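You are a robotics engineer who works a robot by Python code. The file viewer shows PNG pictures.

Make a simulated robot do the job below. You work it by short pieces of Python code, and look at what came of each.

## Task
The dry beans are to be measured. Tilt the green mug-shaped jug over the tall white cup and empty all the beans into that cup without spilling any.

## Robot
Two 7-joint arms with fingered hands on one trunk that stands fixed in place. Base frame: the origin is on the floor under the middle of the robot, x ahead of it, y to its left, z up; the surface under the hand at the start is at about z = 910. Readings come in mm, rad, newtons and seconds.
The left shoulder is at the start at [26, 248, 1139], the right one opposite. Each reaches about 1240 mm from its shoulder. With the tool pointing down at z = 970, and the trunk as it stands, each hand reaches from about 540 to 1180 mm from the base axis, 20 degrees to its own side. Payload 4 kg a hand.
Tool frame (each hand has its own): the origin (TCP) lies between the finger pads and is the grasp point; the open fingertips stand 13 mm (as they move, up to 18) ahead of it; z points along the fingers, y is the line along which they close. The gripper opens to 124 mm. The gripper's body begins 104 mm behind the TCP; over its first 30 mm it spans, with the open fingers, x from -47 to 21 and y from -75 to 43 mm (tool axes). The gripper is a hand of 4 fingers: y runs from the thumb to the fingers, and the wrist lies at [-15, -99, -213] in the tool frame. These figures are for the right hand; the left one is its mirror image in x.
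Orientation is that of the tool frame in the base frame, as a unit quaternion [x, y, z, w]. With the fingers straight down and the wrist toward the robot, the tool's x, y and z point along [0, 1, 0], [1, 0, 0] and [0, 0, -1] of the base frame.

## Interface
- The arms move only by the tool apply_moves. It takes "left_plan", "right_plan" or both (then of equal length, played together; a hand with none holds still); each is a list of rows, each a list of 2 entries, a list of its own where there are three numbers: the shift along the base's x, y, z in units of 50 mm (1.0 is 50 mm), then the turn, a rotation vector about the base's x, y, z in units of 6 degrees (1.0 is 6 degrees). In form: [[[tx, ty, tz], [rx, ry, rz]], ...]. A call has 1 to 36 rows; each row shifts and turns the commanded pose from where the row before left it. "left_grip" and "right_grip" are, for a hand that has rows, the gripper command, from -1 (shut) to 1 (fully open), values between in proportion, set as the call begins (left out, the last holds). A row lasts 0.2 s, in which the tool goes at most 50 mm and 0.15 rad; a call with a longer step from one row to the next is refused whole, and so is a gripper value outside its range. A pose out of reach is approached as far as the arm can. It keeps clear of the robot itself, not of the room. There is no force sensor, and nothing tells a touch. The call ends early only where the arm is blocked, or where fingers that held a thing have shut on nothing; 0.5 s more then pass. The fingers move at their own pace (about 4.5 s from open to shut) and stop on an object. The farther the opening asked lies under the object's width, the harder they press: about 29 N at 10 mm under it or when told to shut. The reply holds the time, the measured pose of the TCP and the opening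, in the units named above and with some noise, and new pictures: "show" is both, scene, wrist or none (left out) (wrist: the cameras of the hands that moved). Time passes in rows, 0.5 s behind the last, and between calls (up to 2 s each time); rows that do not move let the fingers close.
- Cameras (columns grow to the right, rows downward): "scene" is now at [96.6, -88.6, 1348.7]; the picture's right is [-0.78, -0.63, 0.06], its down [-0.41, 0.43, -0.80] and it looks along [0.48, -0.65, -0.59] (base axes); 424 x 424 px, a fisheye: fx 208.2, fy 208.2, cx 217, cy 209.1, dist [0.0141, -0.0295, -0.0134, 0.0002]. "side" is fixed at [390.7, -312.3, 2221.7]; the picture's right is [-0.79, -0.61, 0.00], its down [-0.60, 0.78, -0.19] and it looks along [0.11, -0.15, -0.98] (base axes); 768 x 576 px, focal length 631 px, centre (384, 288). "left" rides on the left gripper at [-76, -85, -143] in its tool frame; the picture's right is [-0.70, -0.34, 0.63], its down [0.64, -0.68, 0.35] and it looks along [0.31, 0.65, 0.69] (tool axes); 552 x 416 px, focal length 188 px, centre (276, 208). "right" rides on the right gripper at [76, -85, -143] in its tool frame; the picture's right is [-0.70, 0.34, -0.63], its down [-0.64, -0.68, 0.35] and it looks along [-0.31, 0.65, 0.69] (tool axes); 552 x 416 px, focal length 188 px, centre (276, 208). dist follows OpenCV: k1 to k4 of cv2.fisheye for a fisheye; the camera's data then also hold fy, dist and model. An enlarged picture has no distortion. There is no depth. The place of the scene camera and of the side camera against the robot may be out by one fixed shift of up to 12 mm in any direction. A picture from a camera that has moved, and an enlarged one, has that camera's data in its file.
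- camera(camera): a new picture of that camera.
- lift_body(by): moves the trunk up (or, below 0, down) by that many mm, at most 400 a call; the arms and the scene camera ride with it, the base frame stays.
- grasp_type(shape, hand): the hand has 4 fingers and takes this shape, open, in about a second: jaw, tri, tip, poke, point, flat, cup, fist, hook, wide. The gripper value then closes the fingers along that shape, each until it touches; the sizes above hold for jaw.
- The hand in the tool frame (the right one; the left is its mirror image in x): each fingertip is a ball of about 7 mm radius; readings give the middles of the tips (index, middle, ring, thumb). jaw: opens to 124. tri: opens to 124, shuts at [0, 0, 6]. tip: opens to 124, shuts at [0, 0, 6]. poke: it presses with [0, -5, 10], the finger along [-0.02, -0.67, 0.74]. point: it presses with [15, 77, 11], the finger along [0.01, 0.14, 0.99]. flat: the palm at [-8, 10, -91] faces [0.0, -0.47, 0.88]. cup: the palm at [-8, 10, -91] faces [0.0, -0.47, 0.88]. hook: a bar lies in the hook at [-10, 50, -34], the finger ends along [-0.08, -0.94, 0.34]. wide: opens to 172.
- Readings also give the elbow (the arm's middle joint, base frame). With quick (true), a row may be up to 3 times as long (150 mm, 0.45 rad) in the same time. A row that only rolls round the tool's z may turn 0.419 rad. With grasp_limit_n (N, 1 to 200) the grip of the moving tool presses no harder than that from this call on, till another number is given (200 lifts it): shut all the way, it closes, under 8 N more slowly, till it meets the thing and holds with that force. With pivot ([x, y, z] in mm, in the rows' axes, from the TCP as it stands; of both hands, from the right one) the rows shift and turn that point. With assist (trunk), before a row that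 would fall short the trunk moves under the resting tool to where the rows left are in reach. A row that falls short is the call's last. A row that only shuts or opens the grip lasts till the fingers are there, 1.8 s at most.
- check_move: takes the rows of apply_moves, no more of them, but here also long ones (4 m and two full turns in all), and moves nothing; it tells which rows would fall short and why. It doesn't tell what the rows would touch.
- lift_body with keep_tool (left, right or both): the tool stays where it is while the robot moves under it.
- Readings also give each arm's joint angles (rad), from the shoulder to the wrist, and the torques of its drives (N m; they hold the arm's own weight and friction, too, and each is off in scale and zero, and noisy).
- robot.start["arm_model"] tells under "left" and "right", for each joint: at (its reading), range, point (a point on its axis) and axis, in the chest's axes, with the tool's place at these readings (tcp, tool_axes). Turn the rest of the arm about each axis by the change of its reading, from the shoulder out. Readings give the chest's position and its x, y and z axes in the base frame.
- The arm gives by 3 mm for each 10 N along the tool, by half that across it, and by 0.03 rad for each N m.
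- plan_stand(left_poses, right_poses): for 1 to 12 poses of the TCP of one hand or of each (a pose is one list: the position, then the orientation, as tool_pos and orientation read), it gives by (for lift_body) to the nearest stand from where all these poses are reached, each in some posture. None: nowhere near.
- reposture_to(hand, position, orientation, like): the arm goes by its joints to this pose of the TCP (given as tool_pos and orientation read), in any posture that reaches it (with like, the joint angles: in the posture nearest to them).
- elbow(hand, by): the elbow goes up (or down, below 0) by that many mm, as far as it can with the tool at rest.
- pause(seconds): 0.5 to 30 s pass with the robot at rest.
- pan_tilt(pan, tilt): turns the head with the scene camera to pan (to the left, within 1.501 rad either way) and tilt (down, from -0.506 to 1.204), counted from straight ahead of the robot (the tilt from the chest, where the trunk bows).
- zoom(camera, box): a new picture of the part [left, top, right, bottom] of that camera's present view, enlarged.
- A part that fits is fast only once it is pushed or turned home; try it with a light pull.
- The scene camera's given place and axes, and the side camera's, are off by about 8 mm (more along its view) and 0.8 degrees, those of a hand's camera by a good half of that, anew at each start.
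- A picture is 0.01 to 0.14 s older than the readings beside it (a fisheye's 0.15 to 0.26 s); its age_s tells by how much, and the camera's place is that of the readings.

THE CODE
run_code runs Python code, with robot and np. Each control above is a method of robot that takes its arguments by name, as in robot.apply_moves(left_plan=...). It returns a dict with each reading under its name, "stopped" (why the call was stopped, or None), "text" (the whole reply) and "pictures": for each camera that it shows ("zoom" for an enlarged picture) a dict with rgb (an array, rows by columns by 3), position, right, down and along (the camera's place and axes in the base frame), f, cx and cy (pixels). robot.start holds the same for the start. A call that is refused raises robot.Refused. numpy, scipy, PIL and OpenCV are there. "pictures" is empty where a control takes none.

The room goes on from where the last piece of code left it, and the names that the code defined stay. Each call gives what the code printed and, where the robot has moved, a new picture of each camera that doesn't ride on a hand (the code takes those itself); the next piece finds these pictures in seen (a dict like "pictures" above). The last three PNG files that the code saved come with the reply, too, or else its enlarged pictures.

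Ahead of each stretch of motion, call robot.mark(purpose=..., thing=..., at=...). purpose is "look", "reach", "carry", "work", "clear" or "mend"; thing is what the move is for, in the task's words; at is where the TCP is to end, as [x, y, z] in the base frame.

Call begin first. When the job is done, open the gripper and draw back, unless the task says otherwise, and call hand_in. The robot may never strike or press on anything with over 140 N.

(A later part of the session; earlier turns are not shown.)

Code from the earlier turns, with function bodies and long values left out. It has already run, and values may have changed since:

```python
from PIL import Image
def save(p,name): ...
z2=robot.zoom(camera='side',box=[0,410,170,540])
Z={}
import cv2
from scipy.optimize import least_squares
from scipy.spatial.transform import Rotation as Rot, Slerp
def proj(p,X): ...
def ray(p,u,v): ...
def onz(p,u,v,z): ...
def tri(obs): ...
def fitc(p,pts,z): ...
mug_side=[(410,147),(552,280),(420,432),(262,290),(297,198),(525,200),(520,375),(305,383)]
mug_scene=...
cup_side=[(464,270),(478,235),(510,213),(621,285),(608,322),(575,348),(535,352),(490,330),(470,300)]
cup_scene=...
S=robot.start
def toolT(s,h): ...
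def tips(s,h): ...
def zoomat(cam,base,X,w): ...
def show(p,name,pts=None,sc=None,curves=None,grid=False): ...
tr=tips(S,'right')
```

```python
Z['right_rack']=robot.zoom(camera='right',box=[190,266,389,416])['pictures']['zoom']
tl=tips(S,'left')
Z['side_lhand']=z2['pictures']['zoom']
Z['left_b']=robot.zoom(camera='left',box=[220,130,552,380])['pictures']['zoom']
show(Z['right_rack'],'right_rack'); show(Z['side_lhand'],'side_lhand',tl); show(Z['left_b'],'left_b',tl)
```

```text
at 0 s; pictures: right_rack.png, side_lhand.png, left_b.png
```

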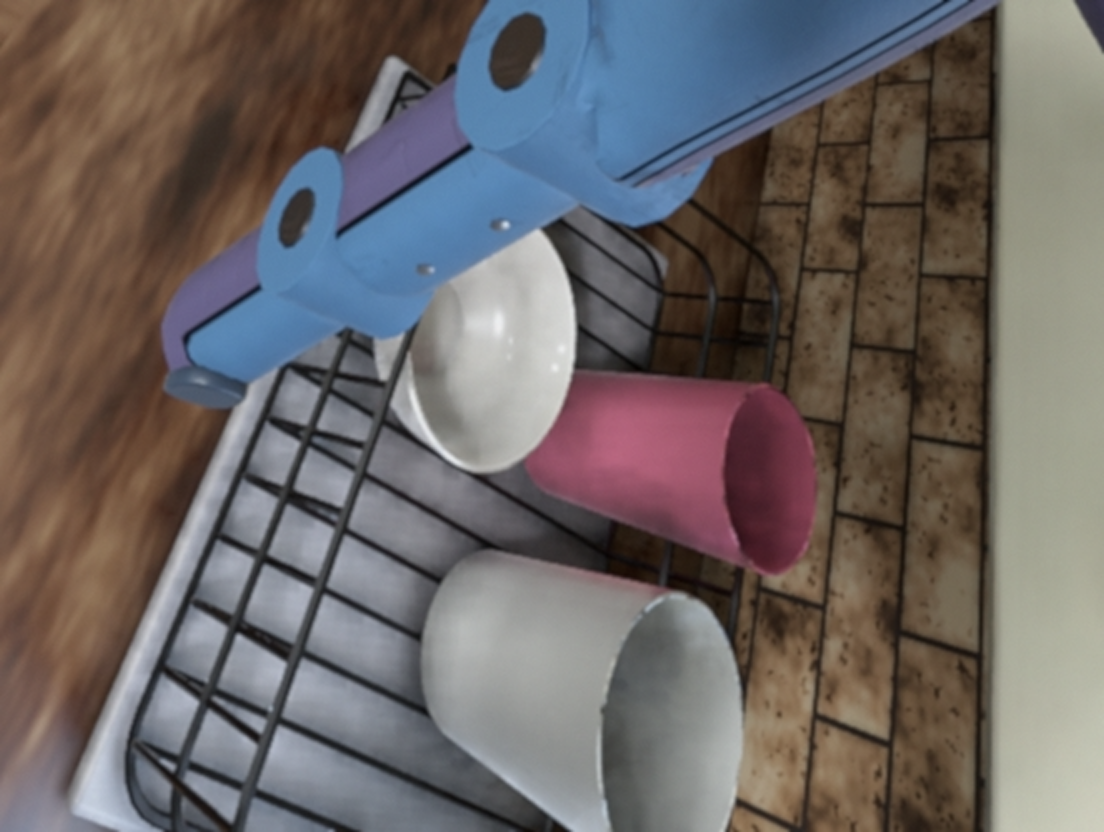

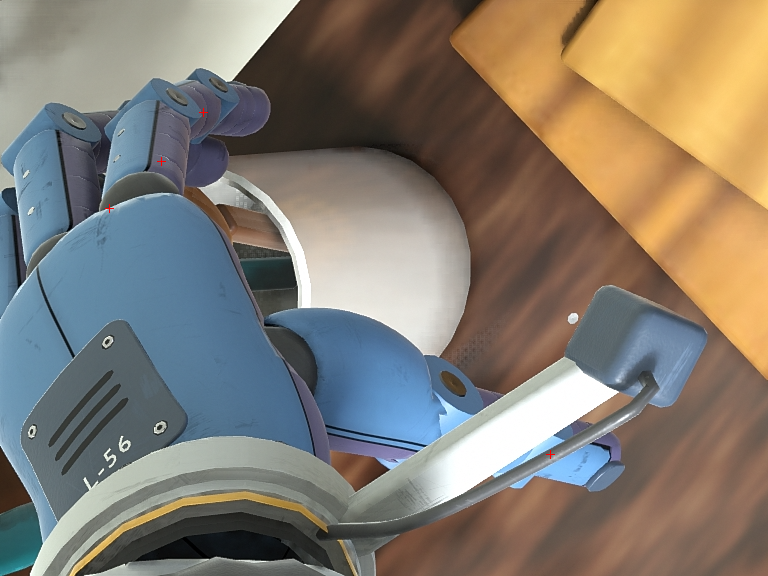

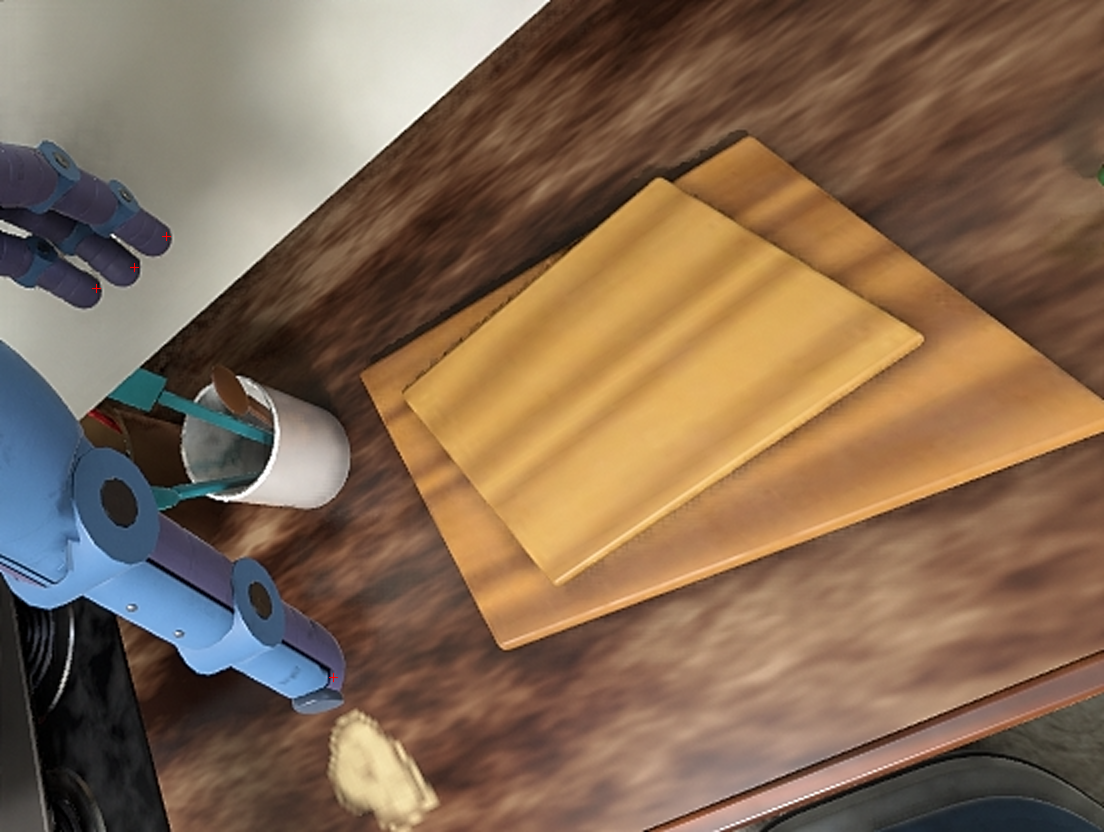

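```python
CAMS=['side','scene','right','left']
def camof(k): return [c for c in CAMS if k.startswith(c)][0]
def corr(p,c):
    M=np.c_[p['right'],p['down'],p['along']]
    U,_,Vt=np.linalg.svd(M);M=U@Vt
    q=dict(p); q['position']=p['position']+M@c[:3]
    M2=M@Rot.from_rotvec(np.radians(c[3:])).as_matrix()
    q['right'],q['down'],q['along']=M2.T
    return q
# (picture,u,v,scale)
anch=[('side_hand',214,197,1,tr[0]),('side_hand',645,477,1,tr[3]),
 ('scene_hand',239,559,2,tr[0]),('scene_hand',267,566,2,tr[1]),('scene_hand',293,555,2,tr[2]),('scene_hand',535,563,2,tr[3]),
 ('right_hand',587,184,2,tr[0]),('right_hand',631,225,2,tr[1]),('right_hand',686,256,2,tr[2]),('right_hand',348,768,2,tr[3]),
 ('side_lhand',246,111,1,tl[0]),('side_lhand',203,161,1,tl[1]),
 ('left_b',152,237,2,tl[0]),('left_b',121,267,2,tl[1]),('left_b',83,289,2,tl[2])]
LM={'cc':[('side_b',1331,343,2),('scene_b',1072,643,3),('right_b',634,817,2),('right_hand',62,683,2)],
 'b1':[('side_b',873,676,2),('scene_b',395,830,3),('right_b',245,358,2)],
 'b2':[('side_b',539,351,2),('scene_b',100,543,3),('right_b',650,133,2),('left_b',751,136,2)],
 'b3':[('side_b',15,871,2),('left_b',361,376,2)],
 's1':[('side_b',722,623,2),('scene_b',197,743,3),('right_b',336,213,2),('left_b',921,336,2)],
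 's2':[('side_b',436,430,2),('right_b',581,42,2),('left_b',660,177,2),('scene0',278,587,3)],
 's3':[('side_b',106,885,2),('left_b',403,397,2)],
 's4':[('side_b',399,1093,2),('left_b',557,583,2),('scene0',137,797,3)],
 'b4':[('left_b',503,647,2),('scene0',109,858,3),('side0',193,515,1)],
 'tray1':[('side_rack',27,388,1),('scene_rack',18,519,2),('right_rack',391,57,2)],
 'tray2':[('scene_rack',526,720,2),('right_rack',73,806,2)],
 'tray3':[('side_rack',257,103,1),('right_rack',666,257,2)],
 'rack1':[('side_rack',57,314,1),('scene_rack',47,356,2)],
 'seam':[('scene_b',318,265,3),('right_b',1065,211,2)],
}
CIR={'mug':[('side_mug',mug_side,1),('scene_mug',mug_scene,1),('right_b',[(620,371),(675,389),(708,440),(697,490),(655,521),(600,528),(550,504),(523,450),(540,404),(575,379)],2)],
 'cup':[('side_rack',cup_side,1),('scene_rack',cup_scene,1),('right_rack',[(675,592),(715,615),(738,670),(743,740),(733,810),(603,800),(602,720),(615,660),(640,612)],2)],
 'pink':[('side_rack',[(360,140),(370,172),(395,194),(425,202),(455,196),(474,181),(370,112)],1),('scene_rack',[(338,232),(360,220),(400,219),(445,229),(466,243),(440,254),(400,253),(360,245)],2),('right_rack',[(760,384),(800,412),(817,480),(805,550),(770,575),(735,540),(722,470),(735,410)],2)],
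 'bowl':[('side_rack',[(172,350),(200,290),(262,267),(330,293),(357,360),(330,420),(265,443)],1),('scene_rack',[(172,410),(210,392),(270,391),(330,406),(365,437),(340,459),(280,465)],2),('right_rack',[(545,232),(576,320),(555,420),(485,473),(425,430)],2)]}
C0={'mug':[565,-475,1020,43],'cup':[410,-1060,1070,52],'pink':[500,-1080,1100,37],'bowl':[540,-940,990,60]}
def bundle():
    names=list(LM);cn=list(CIR)
    x0=np.r_[np.zeros(24),np.concatenate([tri([(Z[k],u/s,v/s) for k,u,v,s in LM[n]])[0] for n in names]),np.concatenate([C0[n] for n in cn])]
    def res(x):
        cc={c:x[6*i:6*i+6] for i,c in enumerate(CAMS)}
        P={k:corr(p,cc[camof(k)]) for k,p in Z.items()}
        r=[]
        for c in CAMS:
            s=[9,9,12,.7,.7,.7] if c in('side','scene') else [3.5,3.5,5,.35,.35,.35]
            r+=list(cc[c]/s)
        def e(k,u,v,s,X,sig):
            p=P[k];d=ray(p,u/s,v/s);return list(np.cross(X-p['position'],d)/sig)
        for k,u,v,s,X in anch: r+=e(k,u,v,s,X,0.9)
        for i,n in enumerate(names):
            for k,u,v,s in LM[n]: r+=e(k,u,v,s,x[24+3*i:27+3*i],2.5 if k.endswith('0') else 1.5)
        o=24+3*len(names)
        for i,n in enumerate(cn):
            q=x[o+4*i:o+4*i+4]
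            for k,pts,s in CIR[n]:
                for u,v in pts:
                    X=onz(P[k],u/s,v/s,q[2]);d=ray(P[k],u/s,v/s);rr=X[:2]-q[:2];n_=np.linalg.norm(rr)
                    w=abs(d[2])/np.hypot(d[2],d[:2]@rr/n_)
                    r.append((n_-q[3])*w/1.2)
        return np.array(r)
    R=least_squares(res,x0,loss='soft_l1',f_scale=1.5);x=R.x
    sd=np.sqrt(np.diag(np.linalg.inv(R.jac.T@R.jac)))
    CC={c:x[6*i:6*i+6] for i,c in enumerate(CAMS)}
    print('rms',np.sqrt(np.mean(R.fun**2)),'max',np.abs(R.fun).max())
    for c in CAMS: print(c,CC[c].round(2))
    out={}
    for i,n in enumerate(names): out[n]=x[24+3*i:27+3*i]; print(n,out[n].round(1))
    o=24+3*len(names)
    for i,n in enumerate(cn): out[n]=x[o+4*i:o+4*i+4]; print(n,out[n].round(1),sd[o+4*i:o+4*i+4].round(1))
    return CC,out
CC,W=bundle()
def C(k): return corr(Z[k],CC[camof(k)])
```

```text
rms 0.41012531096832133 max 1.7070046644940005
side [-5.99  3.26  2.55  0.29 -0.44 -0.09]
scene [  6.89 -10.19 -20.48  -0.56   0.71   0.34]
right [ 2.72 -0.18 -4.9   0.13 -0.03 -0.18]
left [ 4.65  0.3  -1.1   0.14  0.04  0.04]
cc [ 445.1 -628.3  907.5]
b1 [ 533.2 -315.9  939.7]
b2 [ 797.8 -342.8  939.3]
b3 [845.4  59.2 916.7]
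s1 [ 615.1 -286.7  954.3]
s2 [ 810.3 -272.9  953. ]
s3 [802.9  36.1 906.8]
s4 [592.8   8.1 957.8]
b4 [574.9  79.6 931.9]
tray1 [ 675.1 -856.5  915.9]
tray2 [ 297.  -856.3  919. ]
tray3 [  676.9 -1156.    913.7]
rack1 [ 667.1 -865.4 1031.4]
seam [1084.5 -633.5  902.3]
mug [ 578.3 -482.9 1017.8   44.4] [1.5 1.3 1.8 0.3]
cup [  416.4 -1056.8  1080.     51.9] [1.6 2.6 1.9 0.4]
pink [  532.  -1077.1  1099.7    42. ] [1.7 3.  2.1 0.5]
bowl [ 541.  -944.4 1000.2   65.4] [1.8 2.7 2.  0.5]
at 0 s; pictures: none, as the robot has not moved
```

```python
def plane(k,a,b,s):
    p=C(k);n=np.cross(ray(p,a[0]/s,a[1]/s),ray(p,b[0]/s,b[1]/s));n/=np.linalg.norm(n);return n,n@p['position']
def lineat(pl,ax,val):
    A=np.array([n for n,d in pl]+[np.eye(3)[ax]*10]);b=np.array([d for n,d in pl]+[val*10])
    X=np.linalg.lstsq(A,b,rcond=None)[0];return X.round(1),(A@X-b).round(1)
pl=[plane('side_rack',(210,0),(760,366),1),plane('right_rack',(997,10),(993,820),2),plane('scene_hand',(445,778),(845,829),2)]
for x in [300,450,700]: print('cab over rack',lineat(pl,0,x))
pl=[plane('side_b',(0,703),(418,210),2),plane('left_b',(550,0),(80,418),2),plane('scene_hand',(0,778),(360,772),2)]
for y in [-100,-400,-800]: print('cab front',lineat(pl,1,y))
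print('cab door end',onz(C('side0'),690,124,1365),onz(C('side0'),708,131,1365))
print('wall corner',onz(C('scene_b'),930/3,84/3,908))
def circ(c,r,n=72):
    t=np.linspace(0,2*np.pi,n,endpoint=False);return np.c_[c[0]+r*np.cos(t),c[1]+r*np.sin(t),np.full(n,c[2])]
m=W['mug']
print('handle tip',onz(C('side_mug'),126,342,990),onz(C('right_b'),600/2,320/2,990),onz(C('side_mug'),265,315,1002),onz(C('side_mug'),170,325,1002))
cv=[circ(m[:3],m[3]),circ([m[0],m[1],925],41),circ([m[0],m[1],909],33),circ([m[0],m[1],1000],41)]
for k in ['side_mug','scene_mug']: show(C(k),k,curves=cv)
c=W['cup']
show(C('scene_rack'),'scene_rack',curves=[circ(c[:3],c[3]),circ([c[0],c[1],928],42),circ(W['pink'][:3],W['pink'][3])])
```

```text
cab over rack (array([ 300. , -937.6, 1304.5]), array([-0.6,  1.2, -0.7,  0. ]))
cab over rack (array([ 450. , -938.2, 1302.9]), array([-0.2,  0.4, -0.2,  0. ]))
cab over rack (array([ 700. , -939.3, 1300.3]), array([ 0.5, -0.9,  0.5, -0. ]))
cab front (array([ 761. , -100. , 1301.4]), array([-0.1, -0.1, -0. ,  0. ]))
cab front (array([ 761.7, -400. , 1301.5]), array([-0.5, -0.6, -0.2,  0. ]))
cab front (array([ 762.6, -800. , 1301.7]), array([-1.1, -1.4, -0.4,  0. ]))
cab door end [ 297.597 -897.315 1365.   ] [ 271.203 -903.836 1365.   ]
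wall corner [ 1061.825 -1237.429   908.   ]
handle tip [ 641.271 -419.934  990.   ] [ 641.04  -422.795  990.   ] [ 610.212 -451.507 1002.   ] [ 631.445 -431.237 1002.   ]
at 0 s; pictures: side_mug.png, scene_mug.png, scene_rack.png
```

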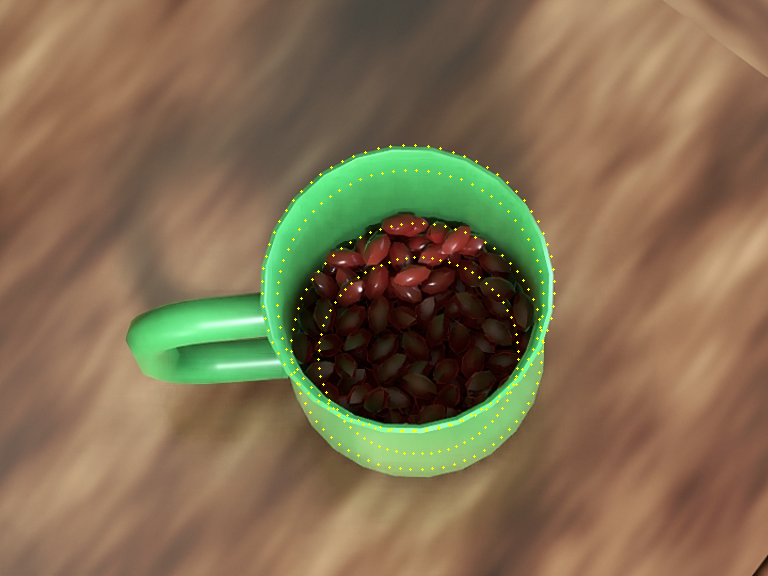

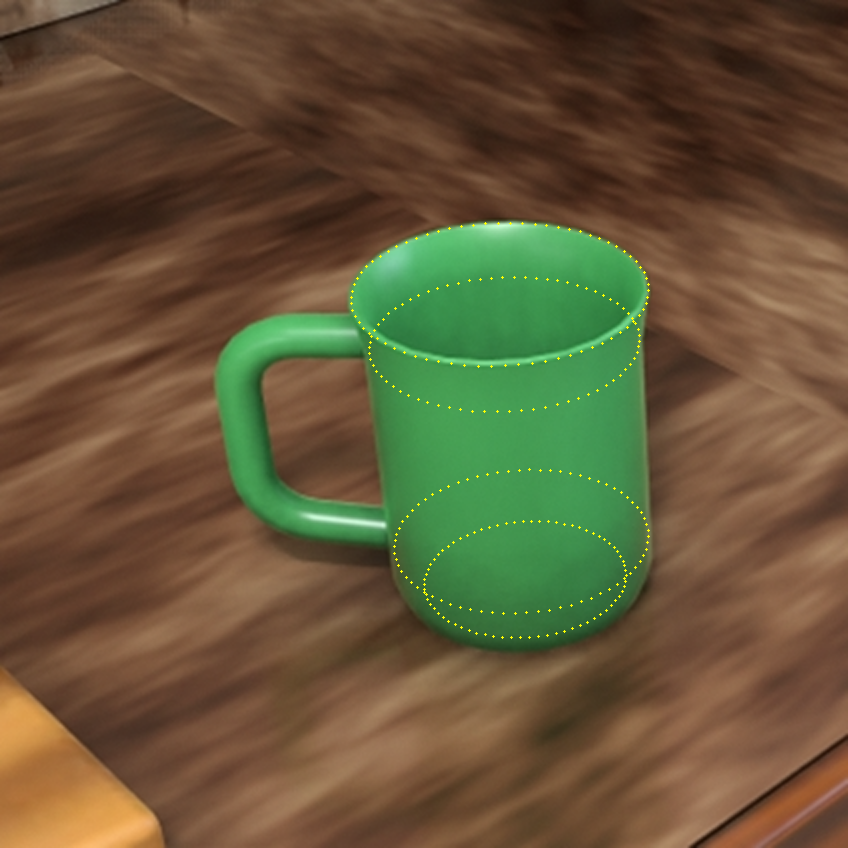

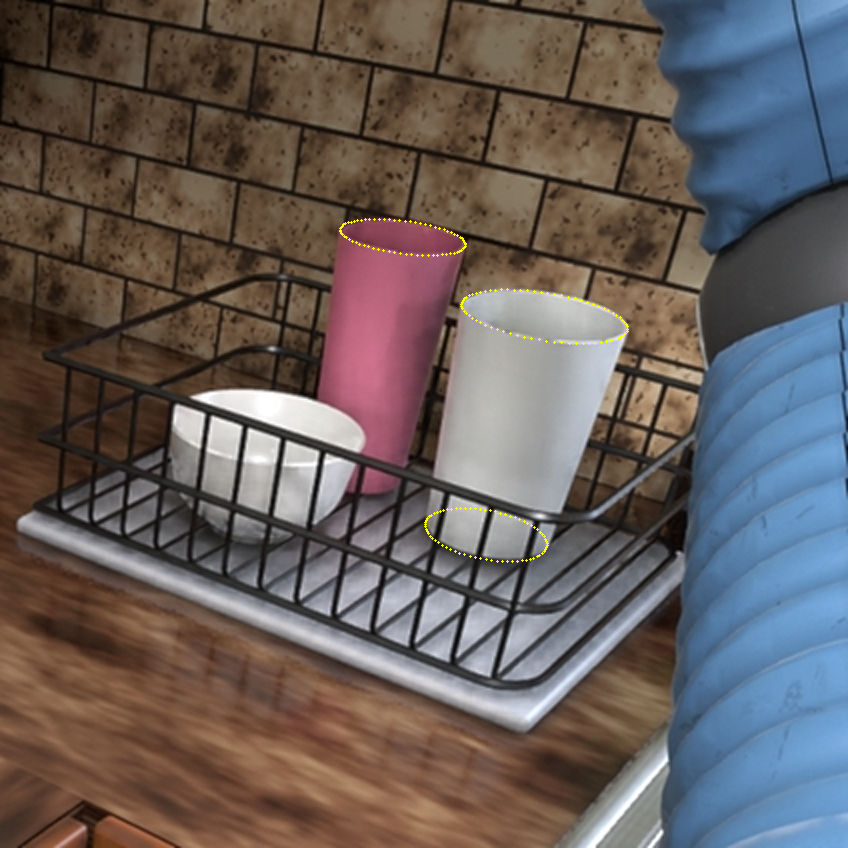

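```python
p0,R0=toolT(S,'right')
def ontool(k,u,v,s,x):
    p=C(k);d=ray(p,u/s,v/s)@R0;o=(p['position']-p0)@R0;return (o+d*(x-o[0])/d[0]).round(1)
for n,u,v,x in [('idx mcp',303,180,14),('pip face',227,372,21),('dip face',221,484,18),('tip',239,559,7.5),('th base',442,72,5),('th j2 face',470,302,14),('th j3 face',504,458,10),('th tip',535,563,0)]:
    print(n,ontool('scene_hand',u,v,2,x))
def tt(obs): 
    X,e=tri([(C(k),u/s,v/s) for k,u,v,s in obs]);return ((X-p0)@R0).round(1),e
print('pip',tt([('scene_hand',227,372,2),('side_hand',211,164,1),('right_hand',707,73,2)]))
print('dip',tt([('scene_hand',221,484,2),('side_hand',193,189,1),('right_hand',625,123,2)]))
print('j2',tt([('scene_hand',470,302,2),('side_hand',576,386,1),('right_hand',603,530,2)]))
print('j3',tt([('scene_hand',504,458,2),('side_hand',613,454,1),('right_hand',421,668,2)]))
print('mcp',tt([('scene_hand',305,180,2),('side_hand',335,140,1),('right_hand',915,85,2)]))
print('thb',tt([('scene_hand',442,75,2),('side_hand',540,258,1),('right_hand',1050,320,2)]))
print('cam',tt([('scene0',682,24,3),('side_b',1462,324,2)]))
AM=S['arm_model']['right']
PT=np.array(AM['point']);AX=np.array(AM['axis']);AX/=np.linalg.norm(AX,axis=1)[:,None];Q0=np.array(AM['at']);RNG=np.array(AM['range'])
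CP=np.array(S['chest position']);CA=np.array(S['chest axes']).T
TA=np.array(AM['tool_axes']).T
def fk(q):
    R=np.eye(3);t=np.zeros(3);pts=[];axs=[]
    for i in range(7):
        pts.append(R@PT[i]+t);axs.append(R@AX[i])
        Ri=Rot.from_rotvec(AX[i]*(q[i]-Q0[i])).as_matrix()
        t=t+R@(PT[i]-Ri@PT[i]);R=R@Ri
    return CP+CA@(R@np.array(AM['tcp'])+t),CA@R@TA,CP+np.array(pts)@CA.T,np.array(axs)@CA.T
q0=np.array(S['right_joint angles']);print(fk(q0)[:3])
Z['side_arm']=robot.zoom(camera='side',box=[400,100,768,376])['pictures']['zoom']
show(C('side_arm'),'side_arm',fk(q0)[2],sc=1.5)
Z['scene_r']=robot.zoom(camera='scene',box=[320,110,424,300])['pictures']['zoom'];show(C('scene_r'),'scene_r')
Z['scene_w']=robot.zoom(camera='scene',box=[190,0,290,100])['pictures']['zoom'];show(C('scene_w'),'scene_w',fk(q0)[2][4:])
```

```text
idx mcp [ 14.   30.1 -95.8]
pip face [ 21.   60.9 -48.4]
dip face [ 18.   68.2 -17.5]
tip [ 7.5 69.3  4.3]
th base [   5.   -20.6 -117.1]
th j2 face [ 14.  -44.2 -63.1]
th j3 face [ 10.  -60.  -25.2]
th tip [  0.  -70.    1.7]
pip (array([ 17.8,  64.2, -48.9]), [0.2, 0.4, 0.5])
dip (array([ 15.9,  70.4, -17.8]), [0.1, 0.2, 0.3])
j2 (array([ 14.1, -43.8, -63.1]), [0.4, 0.8, 1.1])
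j3 (array([  9.8, -59.1, -25.3]), [0.6, 0.6, 1.1])
mcp (array([  9.8,  33.8, -96.1]), [1.0, 0.9, 0.9])
thb (array([  10.5,  -23.9, -115.1]), [1.0, 0.8, 0.4])
cam (array([  79.2,  -96.3, -157.8]), [1.4, 1.4])
(array([ 483.76 , -569.668, 1405.313]), array([[-0.001,  1.   ,  0.002],
       [ 1.   ,  0.001, -0.003],
       [-0.003,  0.002, -1.   ]]), array([[  26.468, -162.998, 1138.532],
       [  26.493, -248.299, 1138.532],
       [  69.266, -397.933, 1149.98 ],
       [ 185.626, -739.818, 1208.47 ],
       [ 258.184, -712.191, 1345.945],
       [ 384.179, -584.036, 1618.399],
       [ 417.435, -584.09 , 1574.478]]))
at 0 s; pictures: side_arm.png, scene_r.png, scene_w.png
```

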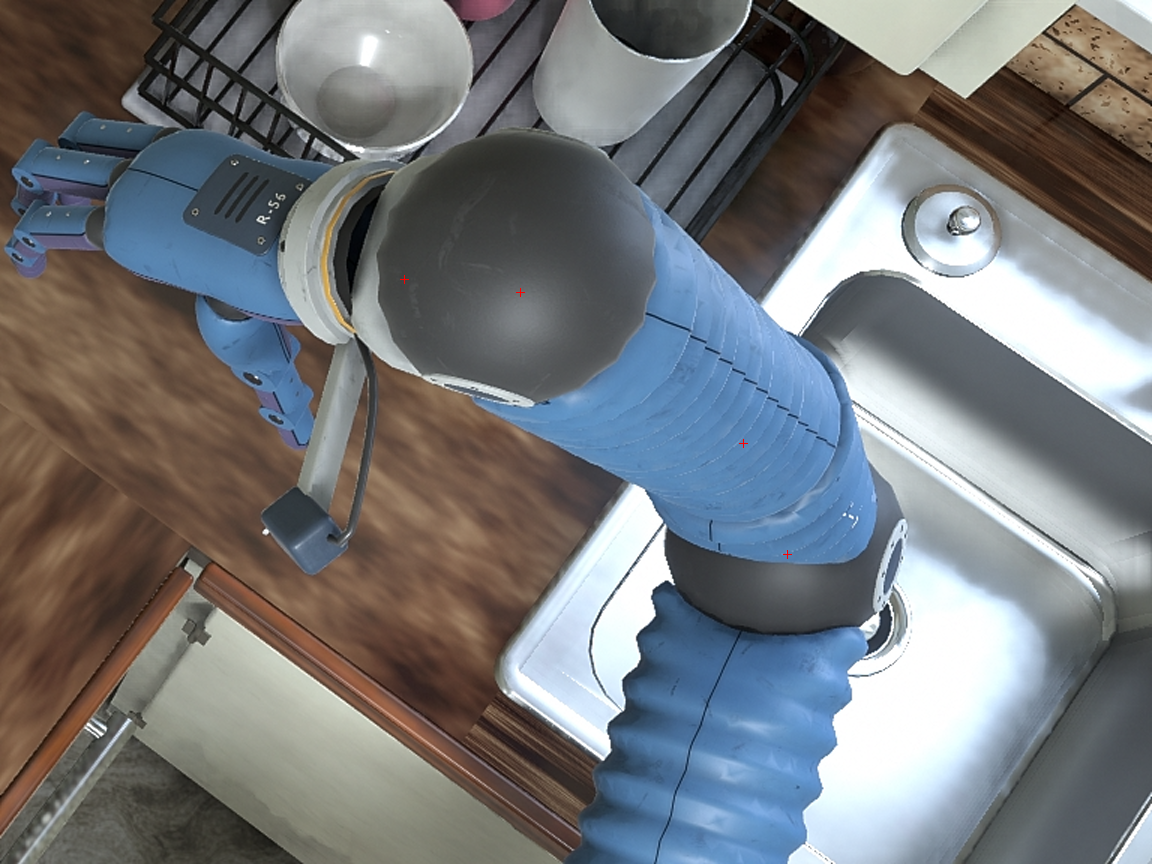

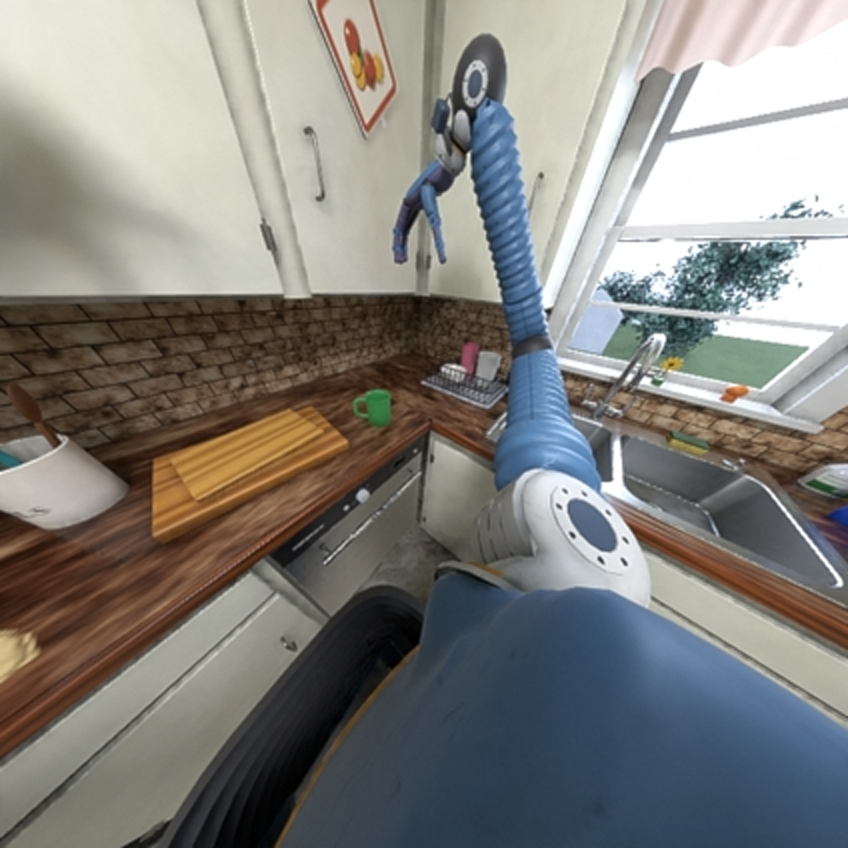

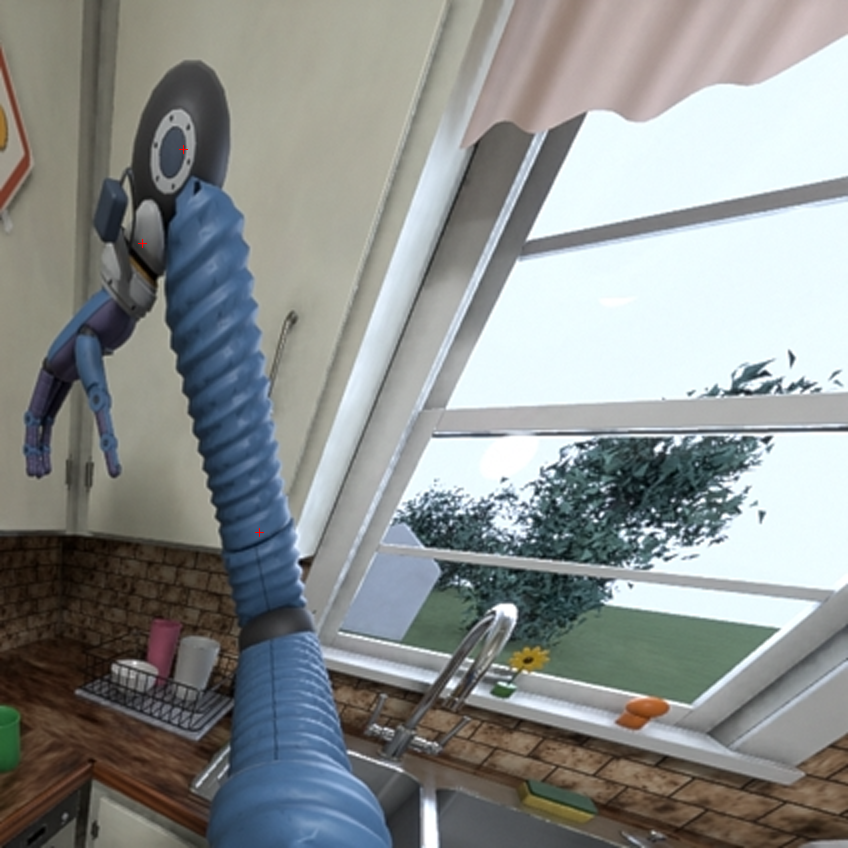

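```python
print('faucet base',onz(C('scene_w'),395/2,755/2,915))
def ony(p,u,v,ax,val):
    d=ray(p,u,v); return p['position']+d*(val-p['position'][ax])/d[ax]
fb=onz(C('scene_w'),395/2,755/2,915)
print('faucet top',ony(C('scene_w'),505/2,605/2,0,fb[0]),'spout',ony(C('scene_w'),447/2,712/2,0,fb[0]),ony(C('scene_w'),447/2,712/2,1,-1000))
print('rack rail',[onz(C('scene_rack'),u/2,v/2,1031).round() for u,v in [(540,517),(590,515),(690,440),(280,278),(700,372)]])
print('cab end',onz(C('side_arm'),905/1.5,74/1.5,1302),onz(C('side_arm'),966/1.5,96/1.5,1295))
def seg(a,b,r,n=None,r2=None):
    a,b=np.array(a,float),np.array(b,float);n=n or max(2,int(np.linalg.norm(b-a)/max(r*.6,4))+1)
    return np.c_[np.linspace(a,b,n),np.linspace(r,r2 or r,n)]
def rot2(P,c,a):
    P=np.array(P,float);R=Rot.from_rotvec([np.radians(a),0,0]).as_matrix();return (P-c)@R.T+c
def handmodel(closed):
    H={}
    f=[]
    for x0,x1,dz in [(10,8,0),(-12,-9,0),(-34,-25,-5)]:
        J=np.array([[x0,34,-96],[(x0+x1)/2,64,-49+dz],[x1,70.4,-18+dz],[x1,69,5+dz]],float)
        if closed: J=rot2(J,J[0],11.5)
        f+=[seg(J[0],J[1],13,r2=11),seg(J[1],J[2],11,r2=10),seg(J[2],J[3],9,r2=7.5)]
    H['fingers']=np.vstack(f)
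    J=np.array([[6,-24,-115],[3,-44,-63],[1,-59,-25],[0,-69,1]],float)
    if closed: J=rot2(J,J[0],-8)
    H['thumb']=np.vstack([seg(J[0],J[1],17),seg(J[1],J[2],13,r2=12),seg(J[2],J[3],9,r2=8)])
    H['palm']=np.vstack([seg([x,34,-96],[x*.7-4,-40,-140],20) for x in(2,-12,-27)])
    H['wrist']=np.vstack([seg([-15,-60,-161],[-15,-110,-228],37),[[-15,-132,-257,46]]])
    H['cam']=np.vstack([[[79,-96,-157,22]],seg([79,-96,-157],[15,-70,-175],13)])
    return H
HC,HO=handmodel(True),handmodel(False)
def sbox(P,lo,hi):
    d=np.maximum(np.array(lo)-P,P-np.array(hi));return np.linalg.norm(np.maximum(d,0),axis=1)+np.minimum(d.max(1),0)
def sshell(P,c,rb,zb):
    r=np.linalg.norm(P[:,:2]-c[:2],axis=1);Q=np.c_[r,P[:,2]];a=np.array([rb,zb]);b=np.array([c[3],c[2]])
    t=np.clip((Q-a)@(b-a)/((b-a)@(b-a)),0,1);return np.linalg.norm(Q-a-t[:,None]*(b-a),axis=1)
OBS={'counterF':lambda P:sbox(P,[428,-1240,0],[1070,600,909]),'counterR':lambda P:sbox(P,[-900,-1240,0],[1070,-612,912]),
 'cabR':lambda P:sbox(P,[255,-1240,1292],[1070,-936,2200]),'cabF':lambda P:sbox(P,[760,-1240,1292],[1070,600,2200]),
 'wall':lambda P:P[:,1]+1235,'boards':lambda P:sbox(P,[530,-345,900],[840,80,956]),
 'rack':lambda P:np.min([sbox(P,[300,-868,910],[670,-860,1034]),sbox(P,[298,-1150,910],[308,-860,1034]),sbox(P,[300,-1153,910],[670,-1143,1034]),sbox(P,[662,-1150,910],[672,-860,1034])],axis=0),
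 'faucet':lambda P:sbox(P,[fb[0]-60,-1200,910],[fb[0]+60,-900,1250]),
 'cup':lambda P:sshell(P,W['cup'],42,928),'pink':lambda P:sshell(P,W['pink'],33,928),'bowl':lambda P:sshell(P,W['bowl'],40,928)}
def Rgrasp(h,pitch):
    h,pt=np.radians([h,pitch]);z=np.array([np.cos(h)*np.cos(pt),np.sin(h)*np.cos(pt),-np.sin(pt)]);y=np.array([np.sin(h),-np.cos(h),0]);return np.c_[np.cross(y,z),y,z]
def Rz(a): return Rot.from_rotvec([0,0,np.radians(a)]).as_matrix()
# jug frame: origin at rim centre, axes = base axes at the start
hd=np.array([np.cos(np.radians(44.5)),np.sin(np.radians(44.5)),0]);up=np.array([0,0,1.])
MUG={'mug':np.vstack([np.c_[circ([0,0,z],r,36),np.zeros(36)] for z,r in [(0,44.4),(-5,43)]+[(z,42.5) for z in range(-10,-101,-6)]+[(-110,36)]]),
 'handle':np.vstack([seg(hd*42-up*15,hd*74-up*15,7.5),seg(hd*81-up*24,hd*81-up*70,7.5),seg(hd*42-up*82,hd*70-up*82,7.5)])}
def clear(p,R,H,mugpose=None,q=None,n=3,skip=()):
    parts={k:np.c_[v[:,:3]@R.T+p,v[:,3]] for k,v in H.items()}
    if mugpose is not None: parts.update({k:np.c_[v[:,:3]@mugpose[1].T+mugpose[0],v[:,3]] for k,v in MUG.items()})
    if q is not None:
        J=fk(q)[2];parts['upper']=seg(J[2],J[3],63);parts['fore']=np.vstack([seg(J[3],J[4],55),seg(J[4],J[5],55,r2=44)])
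    out=[(round(float((f(v[:,:3])-v[:,3]).min())),k,o) for k,v in parts.items() for o,f in OBS.items() if (k,o) not in skip]
    return sorted(out)[:n]
def pourpose(lipang,head,tilt,back,hgt):
    # lipang: lip direction in the jug frame; head: pour heading in the base frame
    d=Rz(head)[:,0];ax=np.cross(up,d)
    Rm=Rot.from_rotvec(ax*np.radians(tilt)).as_matrix()@Rz(head-lipang)
    lip=W['cup'][:3]-d*back+up*hgt
    return lip-Rm@(Rz(lipang)[:,0]*44.4),Rm
def setgrasp(h,pitch,zg,depth):
    Rg=Rgrasp(h,pitch);pg=np.array([m[0],m[1],zg])+Rg[:,2]*depth
    return pg,Rg
def tool_from_mug(mp,G): return mp[0]+mp[1]@G[0],mp[1]@G[1]
for h,pitch,zg,phi,head in [(45,6,966,58,25),(45,6,966,58,45),(45,6,966,58,5)]:
    pg,Rg=setgrasp(h,pitch,zg,13);G=(pg-m[:3],Rg)
    print('---',h,pitch,zg,phi,head,clear(pg,Rg,HO))
    for tilt,back,hgt in [(45,30,75),(60,25,55),(75,22,35),(90,19,19),(100,18,12),(120,18,6),(145,18,6)]:
        mp=pourpose(h+phi,head,tilt,back,hgt);p,R=tool_from_mug(mp,G)
        print(tilt,p.round(),(p+R@[-15,-132,-257]).round(),clear(p,R,HC,mp,n=5))
```

```text
faucet base [ -101.779 -1146.353   915.   ]
faucet top [ -101.779 -1140.319  1260.355] spout [-101.779 -996.83  1091.164] [ -102.43  -1000.     1090.198]
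rack rail [array([ 326., -873., 1031.]), array([ 307., -897., 1031.]), array([  304., -1055.,  1031.]), array([  654., -1141.,  1031.]), array([  343., -1189.,  1031.])]
cab end [ 291.913 -940.536 1302.   ] [ 260.708 -953.802 1295.   ]
--- 45 6 966 58 25 [(19, 'fingers', 'counterF'), (19, 'palm', 'counterF'), (21, 'wrist', 'counterF')]
45 [  336. -1107.  1144.] [ 206. -849. 1170.] [(23, 'thumb', 'cup'), (40, 'mug', 'cup'), (49, 'mug', 'rack'), (52, 'handle', 'cup'), (61, 'handle', 'rack')]
60 [  340. -1105.  1141.] [ 216. -844. 1168.] [(17, 'thumb', 'cup'), (36, 'mug', 'cup'), (47, 'handle', 'cup'), (53, 'mug', 'rack'), (56, 'palm', 'cabR')]
75 [  346. -1102.  1137.] [ 229. -839. 1164.] [(15, 'thumb', 'cup'), (28, 'mug', 'cup'), (35, 'handle', 'cup'), (55, 'palm', 'cabR'), (57, 'mug', 'rack')]
90 [  356. -1097.  1137.] [ 245. -831. 1161.] [(16, 'thumb', 'cup'), (21, 'mug', 'cup'), (24, 'handle', 'cup'), (55, 'palm', 'cabR'), (58, 'thumb', 'rack')]
100 [  363. -1094.  1138.] [ 256. -826. 1160.] [(17, 'thumb', 'cup'), (20, 'handle', 'cup'), (20, 'mug', 'cup'), (51, 'palm', 'cabR'), (57, 'fingers', 'cabR')]
120 [  380. -1086.  1145.] [ 279. -815. 1160.] [(17, 'handle', 'cup'), (23, 'thumb', 'cup'), (24, 'mug', 'cup'), (43, 'cam', 'rack'), (48, 'palm', 'cabR')]
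145 [  405. -1074.  1151.] [ 308. -802. 1155.] [(18, 'handle', 'cup'), (23, 'cam', 'rack'), (23, 'mug', 'cup'), (35, 'mug', 'pink'), (37, 'thumb', 'cup')]
--- 45 6 966 58 45 [(19, 'fingers', 'counterF'), (19, 'palm', 'counterF'), (21, 'wrist', 'counterF')]
45 [  358. -1131.  1144.] [ 148. -934. 1170.] [(23, 'thumb', 'cup'), (40, 'mug', 'cup'), (44, 'fingers', 'wall'), (48, 'mug', 'wall'), (49, 'mug', 'rack')]
60 [  361. -1128.  1141.] [ 156. -926. 1168.] [(17, 'thumb', 'cup'), (36, 'mug', 'cup'), (47, 'handle', 'cup'), (49, 'mug', 'wall'), (50, 'fingers', 'wall')]
75 [  365. -1123.  1137.] [ 165. -916. 1164.] [(15, 'thumb', 'cup'), (28, 'mug', 'cup'), (35, 'handle', 'cup'), (53, 'mug', 'wall'), (55, 'palm', 'cabR')]
90 [  373. -1116.  1137.] [ 178. -903. 1161.] [(16, 'thumb', 'cup'), (21, 'mug', 'cup'), (24, 'handle', 'cup'), (55, 'palm', 'cabR'), (57, 'handle', 'pink')]
100 [  379. -1110.  1138.] [ 187. -895. 1160.] [(17, 'thumb', 'cup'), (20, 'handle', 'cup'), (20, 'mug', 'cup'), (51, 'palm', 'cabR'), (55, 'handle', 'pink')]
120 [  392. -1097.  1145.] [ 204. -877. 1160.] [(17, 'handle', 'cup'), (23, 'thumb', 'cup'), (24, 'mug', 'cup'), (41, 'cam', 'rack'), (46, 'mug', 'pink')]
145 [  412. -1077.  1151.] [ 227. -854. 1155.] [(18, 'handle', 'cup'), (19, 'cam', 'rack'), (23, 'mug', 'cup'), (30, 'mug', 'pink'), (37, 'thumb', 'cup')]
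--- 45 6 966 58 5 [(19, 'fingers', 'counterF'), (19, 'palm', 'counterF'), (21, 'wrist', 'counterF')]
45 [  324. -1076.  1144.] [ 290. -790. 1170.] [(23, 'thumb', 'cup'), (40, 'mug', 'cup'), (49, 'mug', 'rack'), (52, 'handle', 'cup'), (63, 'palm', 'cabR')]
60 [  328. -1076.  1141.] [ 301. -789. 1168.] [(17, 'thumb', 'cup'), (36, 'mug', 'cup'), (47, 'handle', 'cup'), (53, 'mug', 'rack'), (56, 'palm', 'cabR')]
75 [  335. -1075.  1137.] [ 315. -788. 1164.] [(15, 'thumb', 'cup'), (28, 'mug', 'cup'), (35, 'handle', 'cup'), (55, 'palm', 'cabR'), (57, 'mug', 'rack')]
90 [  346. -1074.  1137.] [ 332. -786. 1161.] [(16, 'thumb', 'cup'), (21, 'mug', 'cup'), (24, 'handle', 'cup'), (55, 'palm', 'cabR'), (57, 'thumb', 'rack')]
100 [  354. -1073.  1138.] [ 345. -785. 1160.] [(17, 'thumb', 'cup'), (20, 'handle', 'cup'), (20, 'mug', 'cup'), (51, 'palm', 'cabR'), (57, 'fingers', 'cabR')]
120 [  372. -1072.  1145.] [ 370. -783. 1160.] [(17, 'handle', 'cup'), (23, 'thumb', 'cup'), (24, 'mug', 'cup'), (42, 'cam', 'rack'), (48, 'palm', 'cabR')]
145 [  400. -1069.  1151.] [ 401. -780. 1155.] [(18, 'handle', 'cup'), (21, 'cam', 'rack'), (23, 'mug', 'cup'), (37, 'thumb', 'cup'), (40, 'mug', 'pink')]
at 0 s; pictures: none, as the robot has not moved
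```

```python
def ik(p,R,q,ez=None,it=40):
    q=q.copy()
    for _ in range(it):
        pp,RR,J,A=fk(q)
        e=np.r_[(p-pp)/300,Rot.from_matrix(R@RR.T).as_rotvec()]
        Jm=np.vstack([np.cross(A,pp-J).T/300,A.T])
        if ez is not None:
            je=np.cross(A,J[3]-J)[:,2];je[3:]=0;Jm=np.vstack([Jm,je/300]);e=np.r_[e,(ez-J[3][2])/300]
        dq=Jm.T@np.linalg.solve(Jm@Jm.T+1e-4*np.eye(len(e)),e);q+=dq*min(1,.3/max(np.abs(dq).max(),1e-9))
        if np.abs(e).max()<1e-4:break
    return q
def rows_from(p,R,poses):
    out=[]
    for p2,R2 in poses:
        out.append([list(map(float,(p2-p)/50)),list(map(float,np.degrees(Rot.from_matrix(R2@R.T).as_rotvec())/6))]);p,R=p2,R2
    return out
def ease(n): t=np.arange(1,n+1)/n;return t*t*(3-2*t)
def trap(n,a=.22):
    t=(np.arange(n)+.5)/n;v=np.minimum(1,np.minimum(t,1-t)/a);v=np.sin(v*np.pi/2);return np.cumsum(v)/v.sum()
def bez(P,t):
    P=[np.array(x,float) for x in P]
    while len(P)>1:P=[(1-t)*a+t*b for a,b in zip(P,P[1:])]
    return P[0]
def rint(Ra,Rb,t): return Rot.from_rotvec(Rot.from_matrix(Rb@Ra.T).as_rotvec()*t).as_matrix()@Ra
def lim(rows): return max(np.linalg.norm(r[0]) for r in rows)*50,max(np.linalg.norm(r[1]) for r in rows)*np.radians(6)
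h,pitch,zg,phi,head=45,6,966,58,28
pg,Rg=setgrasp(h,pitch,zg,13);G=(pg-m[:3],Rg)
a=Rz(h)[:,0]
ppre=pg-a*95+up*65
print(pg,ppre,np.degrees(Rot.from_matrix(Rg@R0.T).magnitude()))
path1=[(bez([p0,ppre-a*45+up*110,ppre],t),rint(R0,Rg,t)) for t in trap(24)]
q=q0.copy()
for p,R in path1+[(pg,Rg)]:
    q=ik(p,R,q);print(p.round(),q.round(2),fk(q)[2][3].round(),fk(q)[2][5].round(),clear(p,R,HO,q=q,n=1))
rows=rows_from(p0,R0,path1+[(pg,Rg)]);print(lim(rows[:-1]))
r=robot.check_move(right_plan=rows);print(r)
for ez in [1100,1200,1300]:
    qq=ik(pg,Rg,q,ez);print(ez,qq.round(2),fk(qq)[2][3].round(),clear(pg,Rg,{},q=qq))
    for tilt in [0,45,90,145]:
        mp=pourpose(h+phi,head,tilt,18,20 if tilt>50 else 90);p,R=tool_from_mug(mp,G);qq=ik(p,R,qq,ez);print('   ',tilt,qq.round(2),fk(qq)[2][3].round(),clear(p,R,{},q=qq,n=2))
```

```text
[ 587.424 -473.764  964.641] [ 520.249 -540.939 1029.641] 93.37806318227422
[ 490. -576. 1395.] [ 1.89  1.3  -0.77  1.78  1.55 -1.99  0.44] [ 179. -743. 1203.] [ 390. -592. 1608.] [(156, 'fore', 'cabR')]
[ 490. -575. 1384.] [ 1.86  1.33 -0.76  1.8   1.57 -1.95  0.47] [ 165. -748. 1196.] [ 387. -597. 1595.] [(154, 'fore', 'cabR')]
[ 490. -575. 1367.] [ 1.82  1.38 -0.76  1.84  1.6  -1.88  0.51] [ 143. -754. 1186.] [ 382. -604. 1575.] [(152, 'fore', 'cabR')]
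[ 490. -575. 1346.] [ 1.77  1.45 -0.76  1.88  1.64 -1.78  0.56] [ 112. -761. 1176.] [ 377. -613. 1549.] [(144, 'upper', 'faucet')]
[ 490. -574. 1323.] [ 1.72  1.52 -0.77  1.92  1.68 -1.66  0.6 ] [  75. -767. 1168.] [ 370. -622. 1520.] [(115, 'upper', 'faucet')]
[ 491. -573. 1300.] [ 1.67  1.6  -0.8   1.96  1.71 -1.53  0.65] [  37. -769. 1164.] [ 363. -630. 1490.] [(90, 'upper', 'faucet')]
[ 491. -572. 1278.] [ 1.64  1.67 -0.84  2.    1.74 -1.4   0.68] [   1. -768. 1163.] [ 357. -638. 1460.] [(75, 'upper', 'faucet')]
[ 492. -571. 1256.] [ 1.62  1.74 -0.9   2.03  1.77 -1.27  0.72] [ -32. -766. 1163.] [ 350. -645. 1429.] [(72, 'upper', 'faucet')]
[ 493. -570. 1235.] [ 1.61  1.8  -0.96  2.07  1.79 -1.15  0.75] [ -61. -762. 1164.] [ 344. -651. 1399.] [(75, 'upper', 'faucet')]
[ 494. -569. 1215.] [ 1.6   1.85 -1.02  2.1   1.8  -1.03  0.79] [ -86. -757. 1164.] [ 338. -655. 1369.] [(80, 'upper', 'faucet')]
[ 495. -567. 1196.] [ 1.59  1.89 -1.08  2.13  1.81 -0.92  0.82] [-106. -752. 1163.] [ 332. -659. 1339.] [(85, 'upper', 'faucet')]
[ 497. -566. 1177.] [ 1.59  1.93 -1.15  2.16  1.8  -0.81  0.86] [-124. -747. 1163.] [ 327. -662. 1309.] [(90, 'upper', 'faucet')]
[ 498. -564. 1159.] [ 1.59  1.96 -1.21  2.18  1.8  -0.71  0.9 ] [-139. -742. 1162.] [ 322. -663. 1279.] [(95, 'upper', 'faucet')]
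[ 500. -562. 1142.] [ 1.58  1.99 -1.27  2.2   1.78 -0.6   0.94] [-150. -738. 1162.] [ 317. -663. 1250.] [(99, 'upper', 'faucet')]
[ 502. -560. 1125.] [ 1.57  2.01 -1.33  2.22  1.76 -0.5   0.99] [-159. -735. 1162.] [ 313. -662. 1221.] [(102, 'upper', 'faucet')]
[ 504. -558. 1110.] [ 1.56  2.02 -1.39  2.24  1.73 -0.39  1.06] [-166. -732. 1163.] [ 309. -660. 1193.] [(105, 'upper', 'faucet')]
[ 506. -555. 1095.] [ 1.54  2.03 -1.44  2.26  1.66 -0.29  1.15] [-170. -730. 1166.] [ 306. -657. 1165.] [(107, 'upper', 'faucet')]
[ 509. -553. 1080.] [ 1.51  2.03 -1.48  2.27  1.52 -0.18  1.33] [-171. -730. 1171.] [ 303. -652. 1139.] [(107, 'upper', 'faucet')]
[ 511. -550. 1067.] [ 1.6   2.03 -1.6   2.28  1.23 -0.14  1.63] [-172. -730. 1147.] [ 301. -647. 1112.] [(107, 'upper', 'faucet')]
[ 514. -547. 1054.] [ 1.82  2.04 -1.8   2.29  1.04 -0.17  1.8 ] [-173. -728. 1096.] [ 300. -640. 1088.] [(109, 'upper', 'faucet')]
[ 516. -545. 1044.] [ 2.    2.07 -1.96  2.3   0.92 -0.2   1.9 ] [-174. -722. 1051.] [ 299. -633. 1067.] [(76, 'upper', 'counterR')]
[ 518. -543. 1036.] [ 2.12  2.1  -2.08  2.3   0.85 -0.22  1.97] [-173. -714. 1017.] [ 299. -627. 1050.] [(42, 'upper', 'counterR')]
[ 520. -541. 1031.] [ 2.19  2.12 -2.14  2.31  0.81 -0.23  2.  ] [-173. -708.  995.] [ 299. -623. 1040.] [(20, 'upper', 'counterR')]
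[ 520. -541. 1030.] [ 2.22  2.13 -2.16  2.31  0.79 -0.24  2.  ] [-172. -706.  988.] [ 299. -622. 1037.] [(13, 'upper', 'counterR')]
[ 587. -474.  965.] [ 2.69  2.17 -2.66  2.28  0.47 -0.37  2.12] [ -88. -688.  882.] [ 366. -555.  972.] [(-93, 'upper', 'counterR')]
(np.float64(23.167331811379643), np.float64(0.08073632018356001))
{'stopped': None, 'text': 'every row is in reach\nright fingertips at the last pose, as now bent (base frame): [[638.0, -516.0, 975.0], [637.0, -517.0, 958.0], [633.0, -523.0, 941.0], [537.0, -422.0, 967.0]]', 'every row is in reach': '', 'right fingertips at the last pose, as now bent (base frame)': [[638.0, -516.0, 975.0], [637.0, -517.0, 958.0], [633.0, -523.0, 941.0], [537.0, -422.0, 967.0]], 'pictures': {}}
1100 [ 1.88  1.79 -2.17  2.28 -0.64 -0.43  3.5 ] [ -49. -763. 1100.] [(34, 'fore', 'counterR'), (44, 'fore', 'counterF'), (74, 'upper', 'faucet')]
    0 [ 1.8   2.11 -1.66  1.79  0.09 -0.86  2.93] [-206. -713. 1100.] [(37, 'fore', 'faucet'), (65, 'fore', 'rack')]
    45 [ 1.82  2.11 -1.55  1.78  0.1  -0.88  2.06] [-207. -713. 1100.] [(32, 'fore', 'faucet'), (71, 'fore', 'cabR')]
    90 [ 1.82  2.08 -1.59  1.79 -0.05 -0.88  1.4 ] [-190. -721. 1100.] [(40, 'fore', 'faucet'), (89, 'fore', 'cabR')]
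    145 [ 1.87  1.98 -1.62  1.81 -0.07 -0.88  0.44] [-140. -741. 1100.] [(53, 'fore', 'faucet'), (92, 'fore', 'rack')]
1200 [ 0.73  1.76 -1.16  2.28 -0.86 -0.59  3.85] [  -2. -765. 1200.] [(39, 'fore', 'counterR'), (44, 'fore', 'counterF'), (78, 'upper', 'faucet')]
    0 [ 1.4   2.11 -1.5   1.79  0.06 -0.84  3.23] [-200. -714. 1200.] [(38, 'fore', 'faucet'), (65, 'fore', 'rack')]
    45 [ 1.42  2.13 -1.4   1.78  0.07 -0.86  2.35] [-213. -707. 1200.] [(34, 'fore', 'faucet'), (71, 'fore', 'cabR')]
    90 [ 1.4   2.09 -1.41  1.79 -0.07 -0.89  1.69] [-193. -717. 1200.] [(42, 'fore', 'faucet'), (89, 'fore', 'cabR')]
    145 [ 1.35  2.   -1.33  1.81 -0.09 -0.9   0.72] [-145. -737. 1200.] [(54, 'fore', 'faucet'), (98, 'fore', 'cabR')]
1300 [ 0.01  1.93 -0.6   2.28 -0.96 -0.81  4.11] [  68. -742. 1300.] [(39, 'fore', 'counterR'), (44, 'fore', 'counterF'), (135, 'upper', 'faucet')]
    0 [ 0.99  2.14 -1.34  1.79  0.02 -0.83  3.54] [-166. -705. 1300.] [(48, 'fore', 'faucet'), (65, 'fore', 'rack')]
    45 [ 1.05  2.18 -1.27  1.78  0.04 -0.84  2.66] [-191. -694. 1300.] [(45, 'fore', 'faucet'), (71, 'fore', 'cabR')]
    90 [ 1.    2.14 -1.25  1.79 -0.09 -0.91  1.98] [-168. -704. 1300.] [(54, 'fore', 'faucet'), (87, 'fore', 'cabR')]
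    145 [ 0.9   2.07 -1.11  1.81 -0.11 -0.92  1.01] [-124. -721. 1300.] [(72, 'fore', 'faucet'), (89, 'fore', 'cabR')]
at 0 s; pictures: scene, side
```

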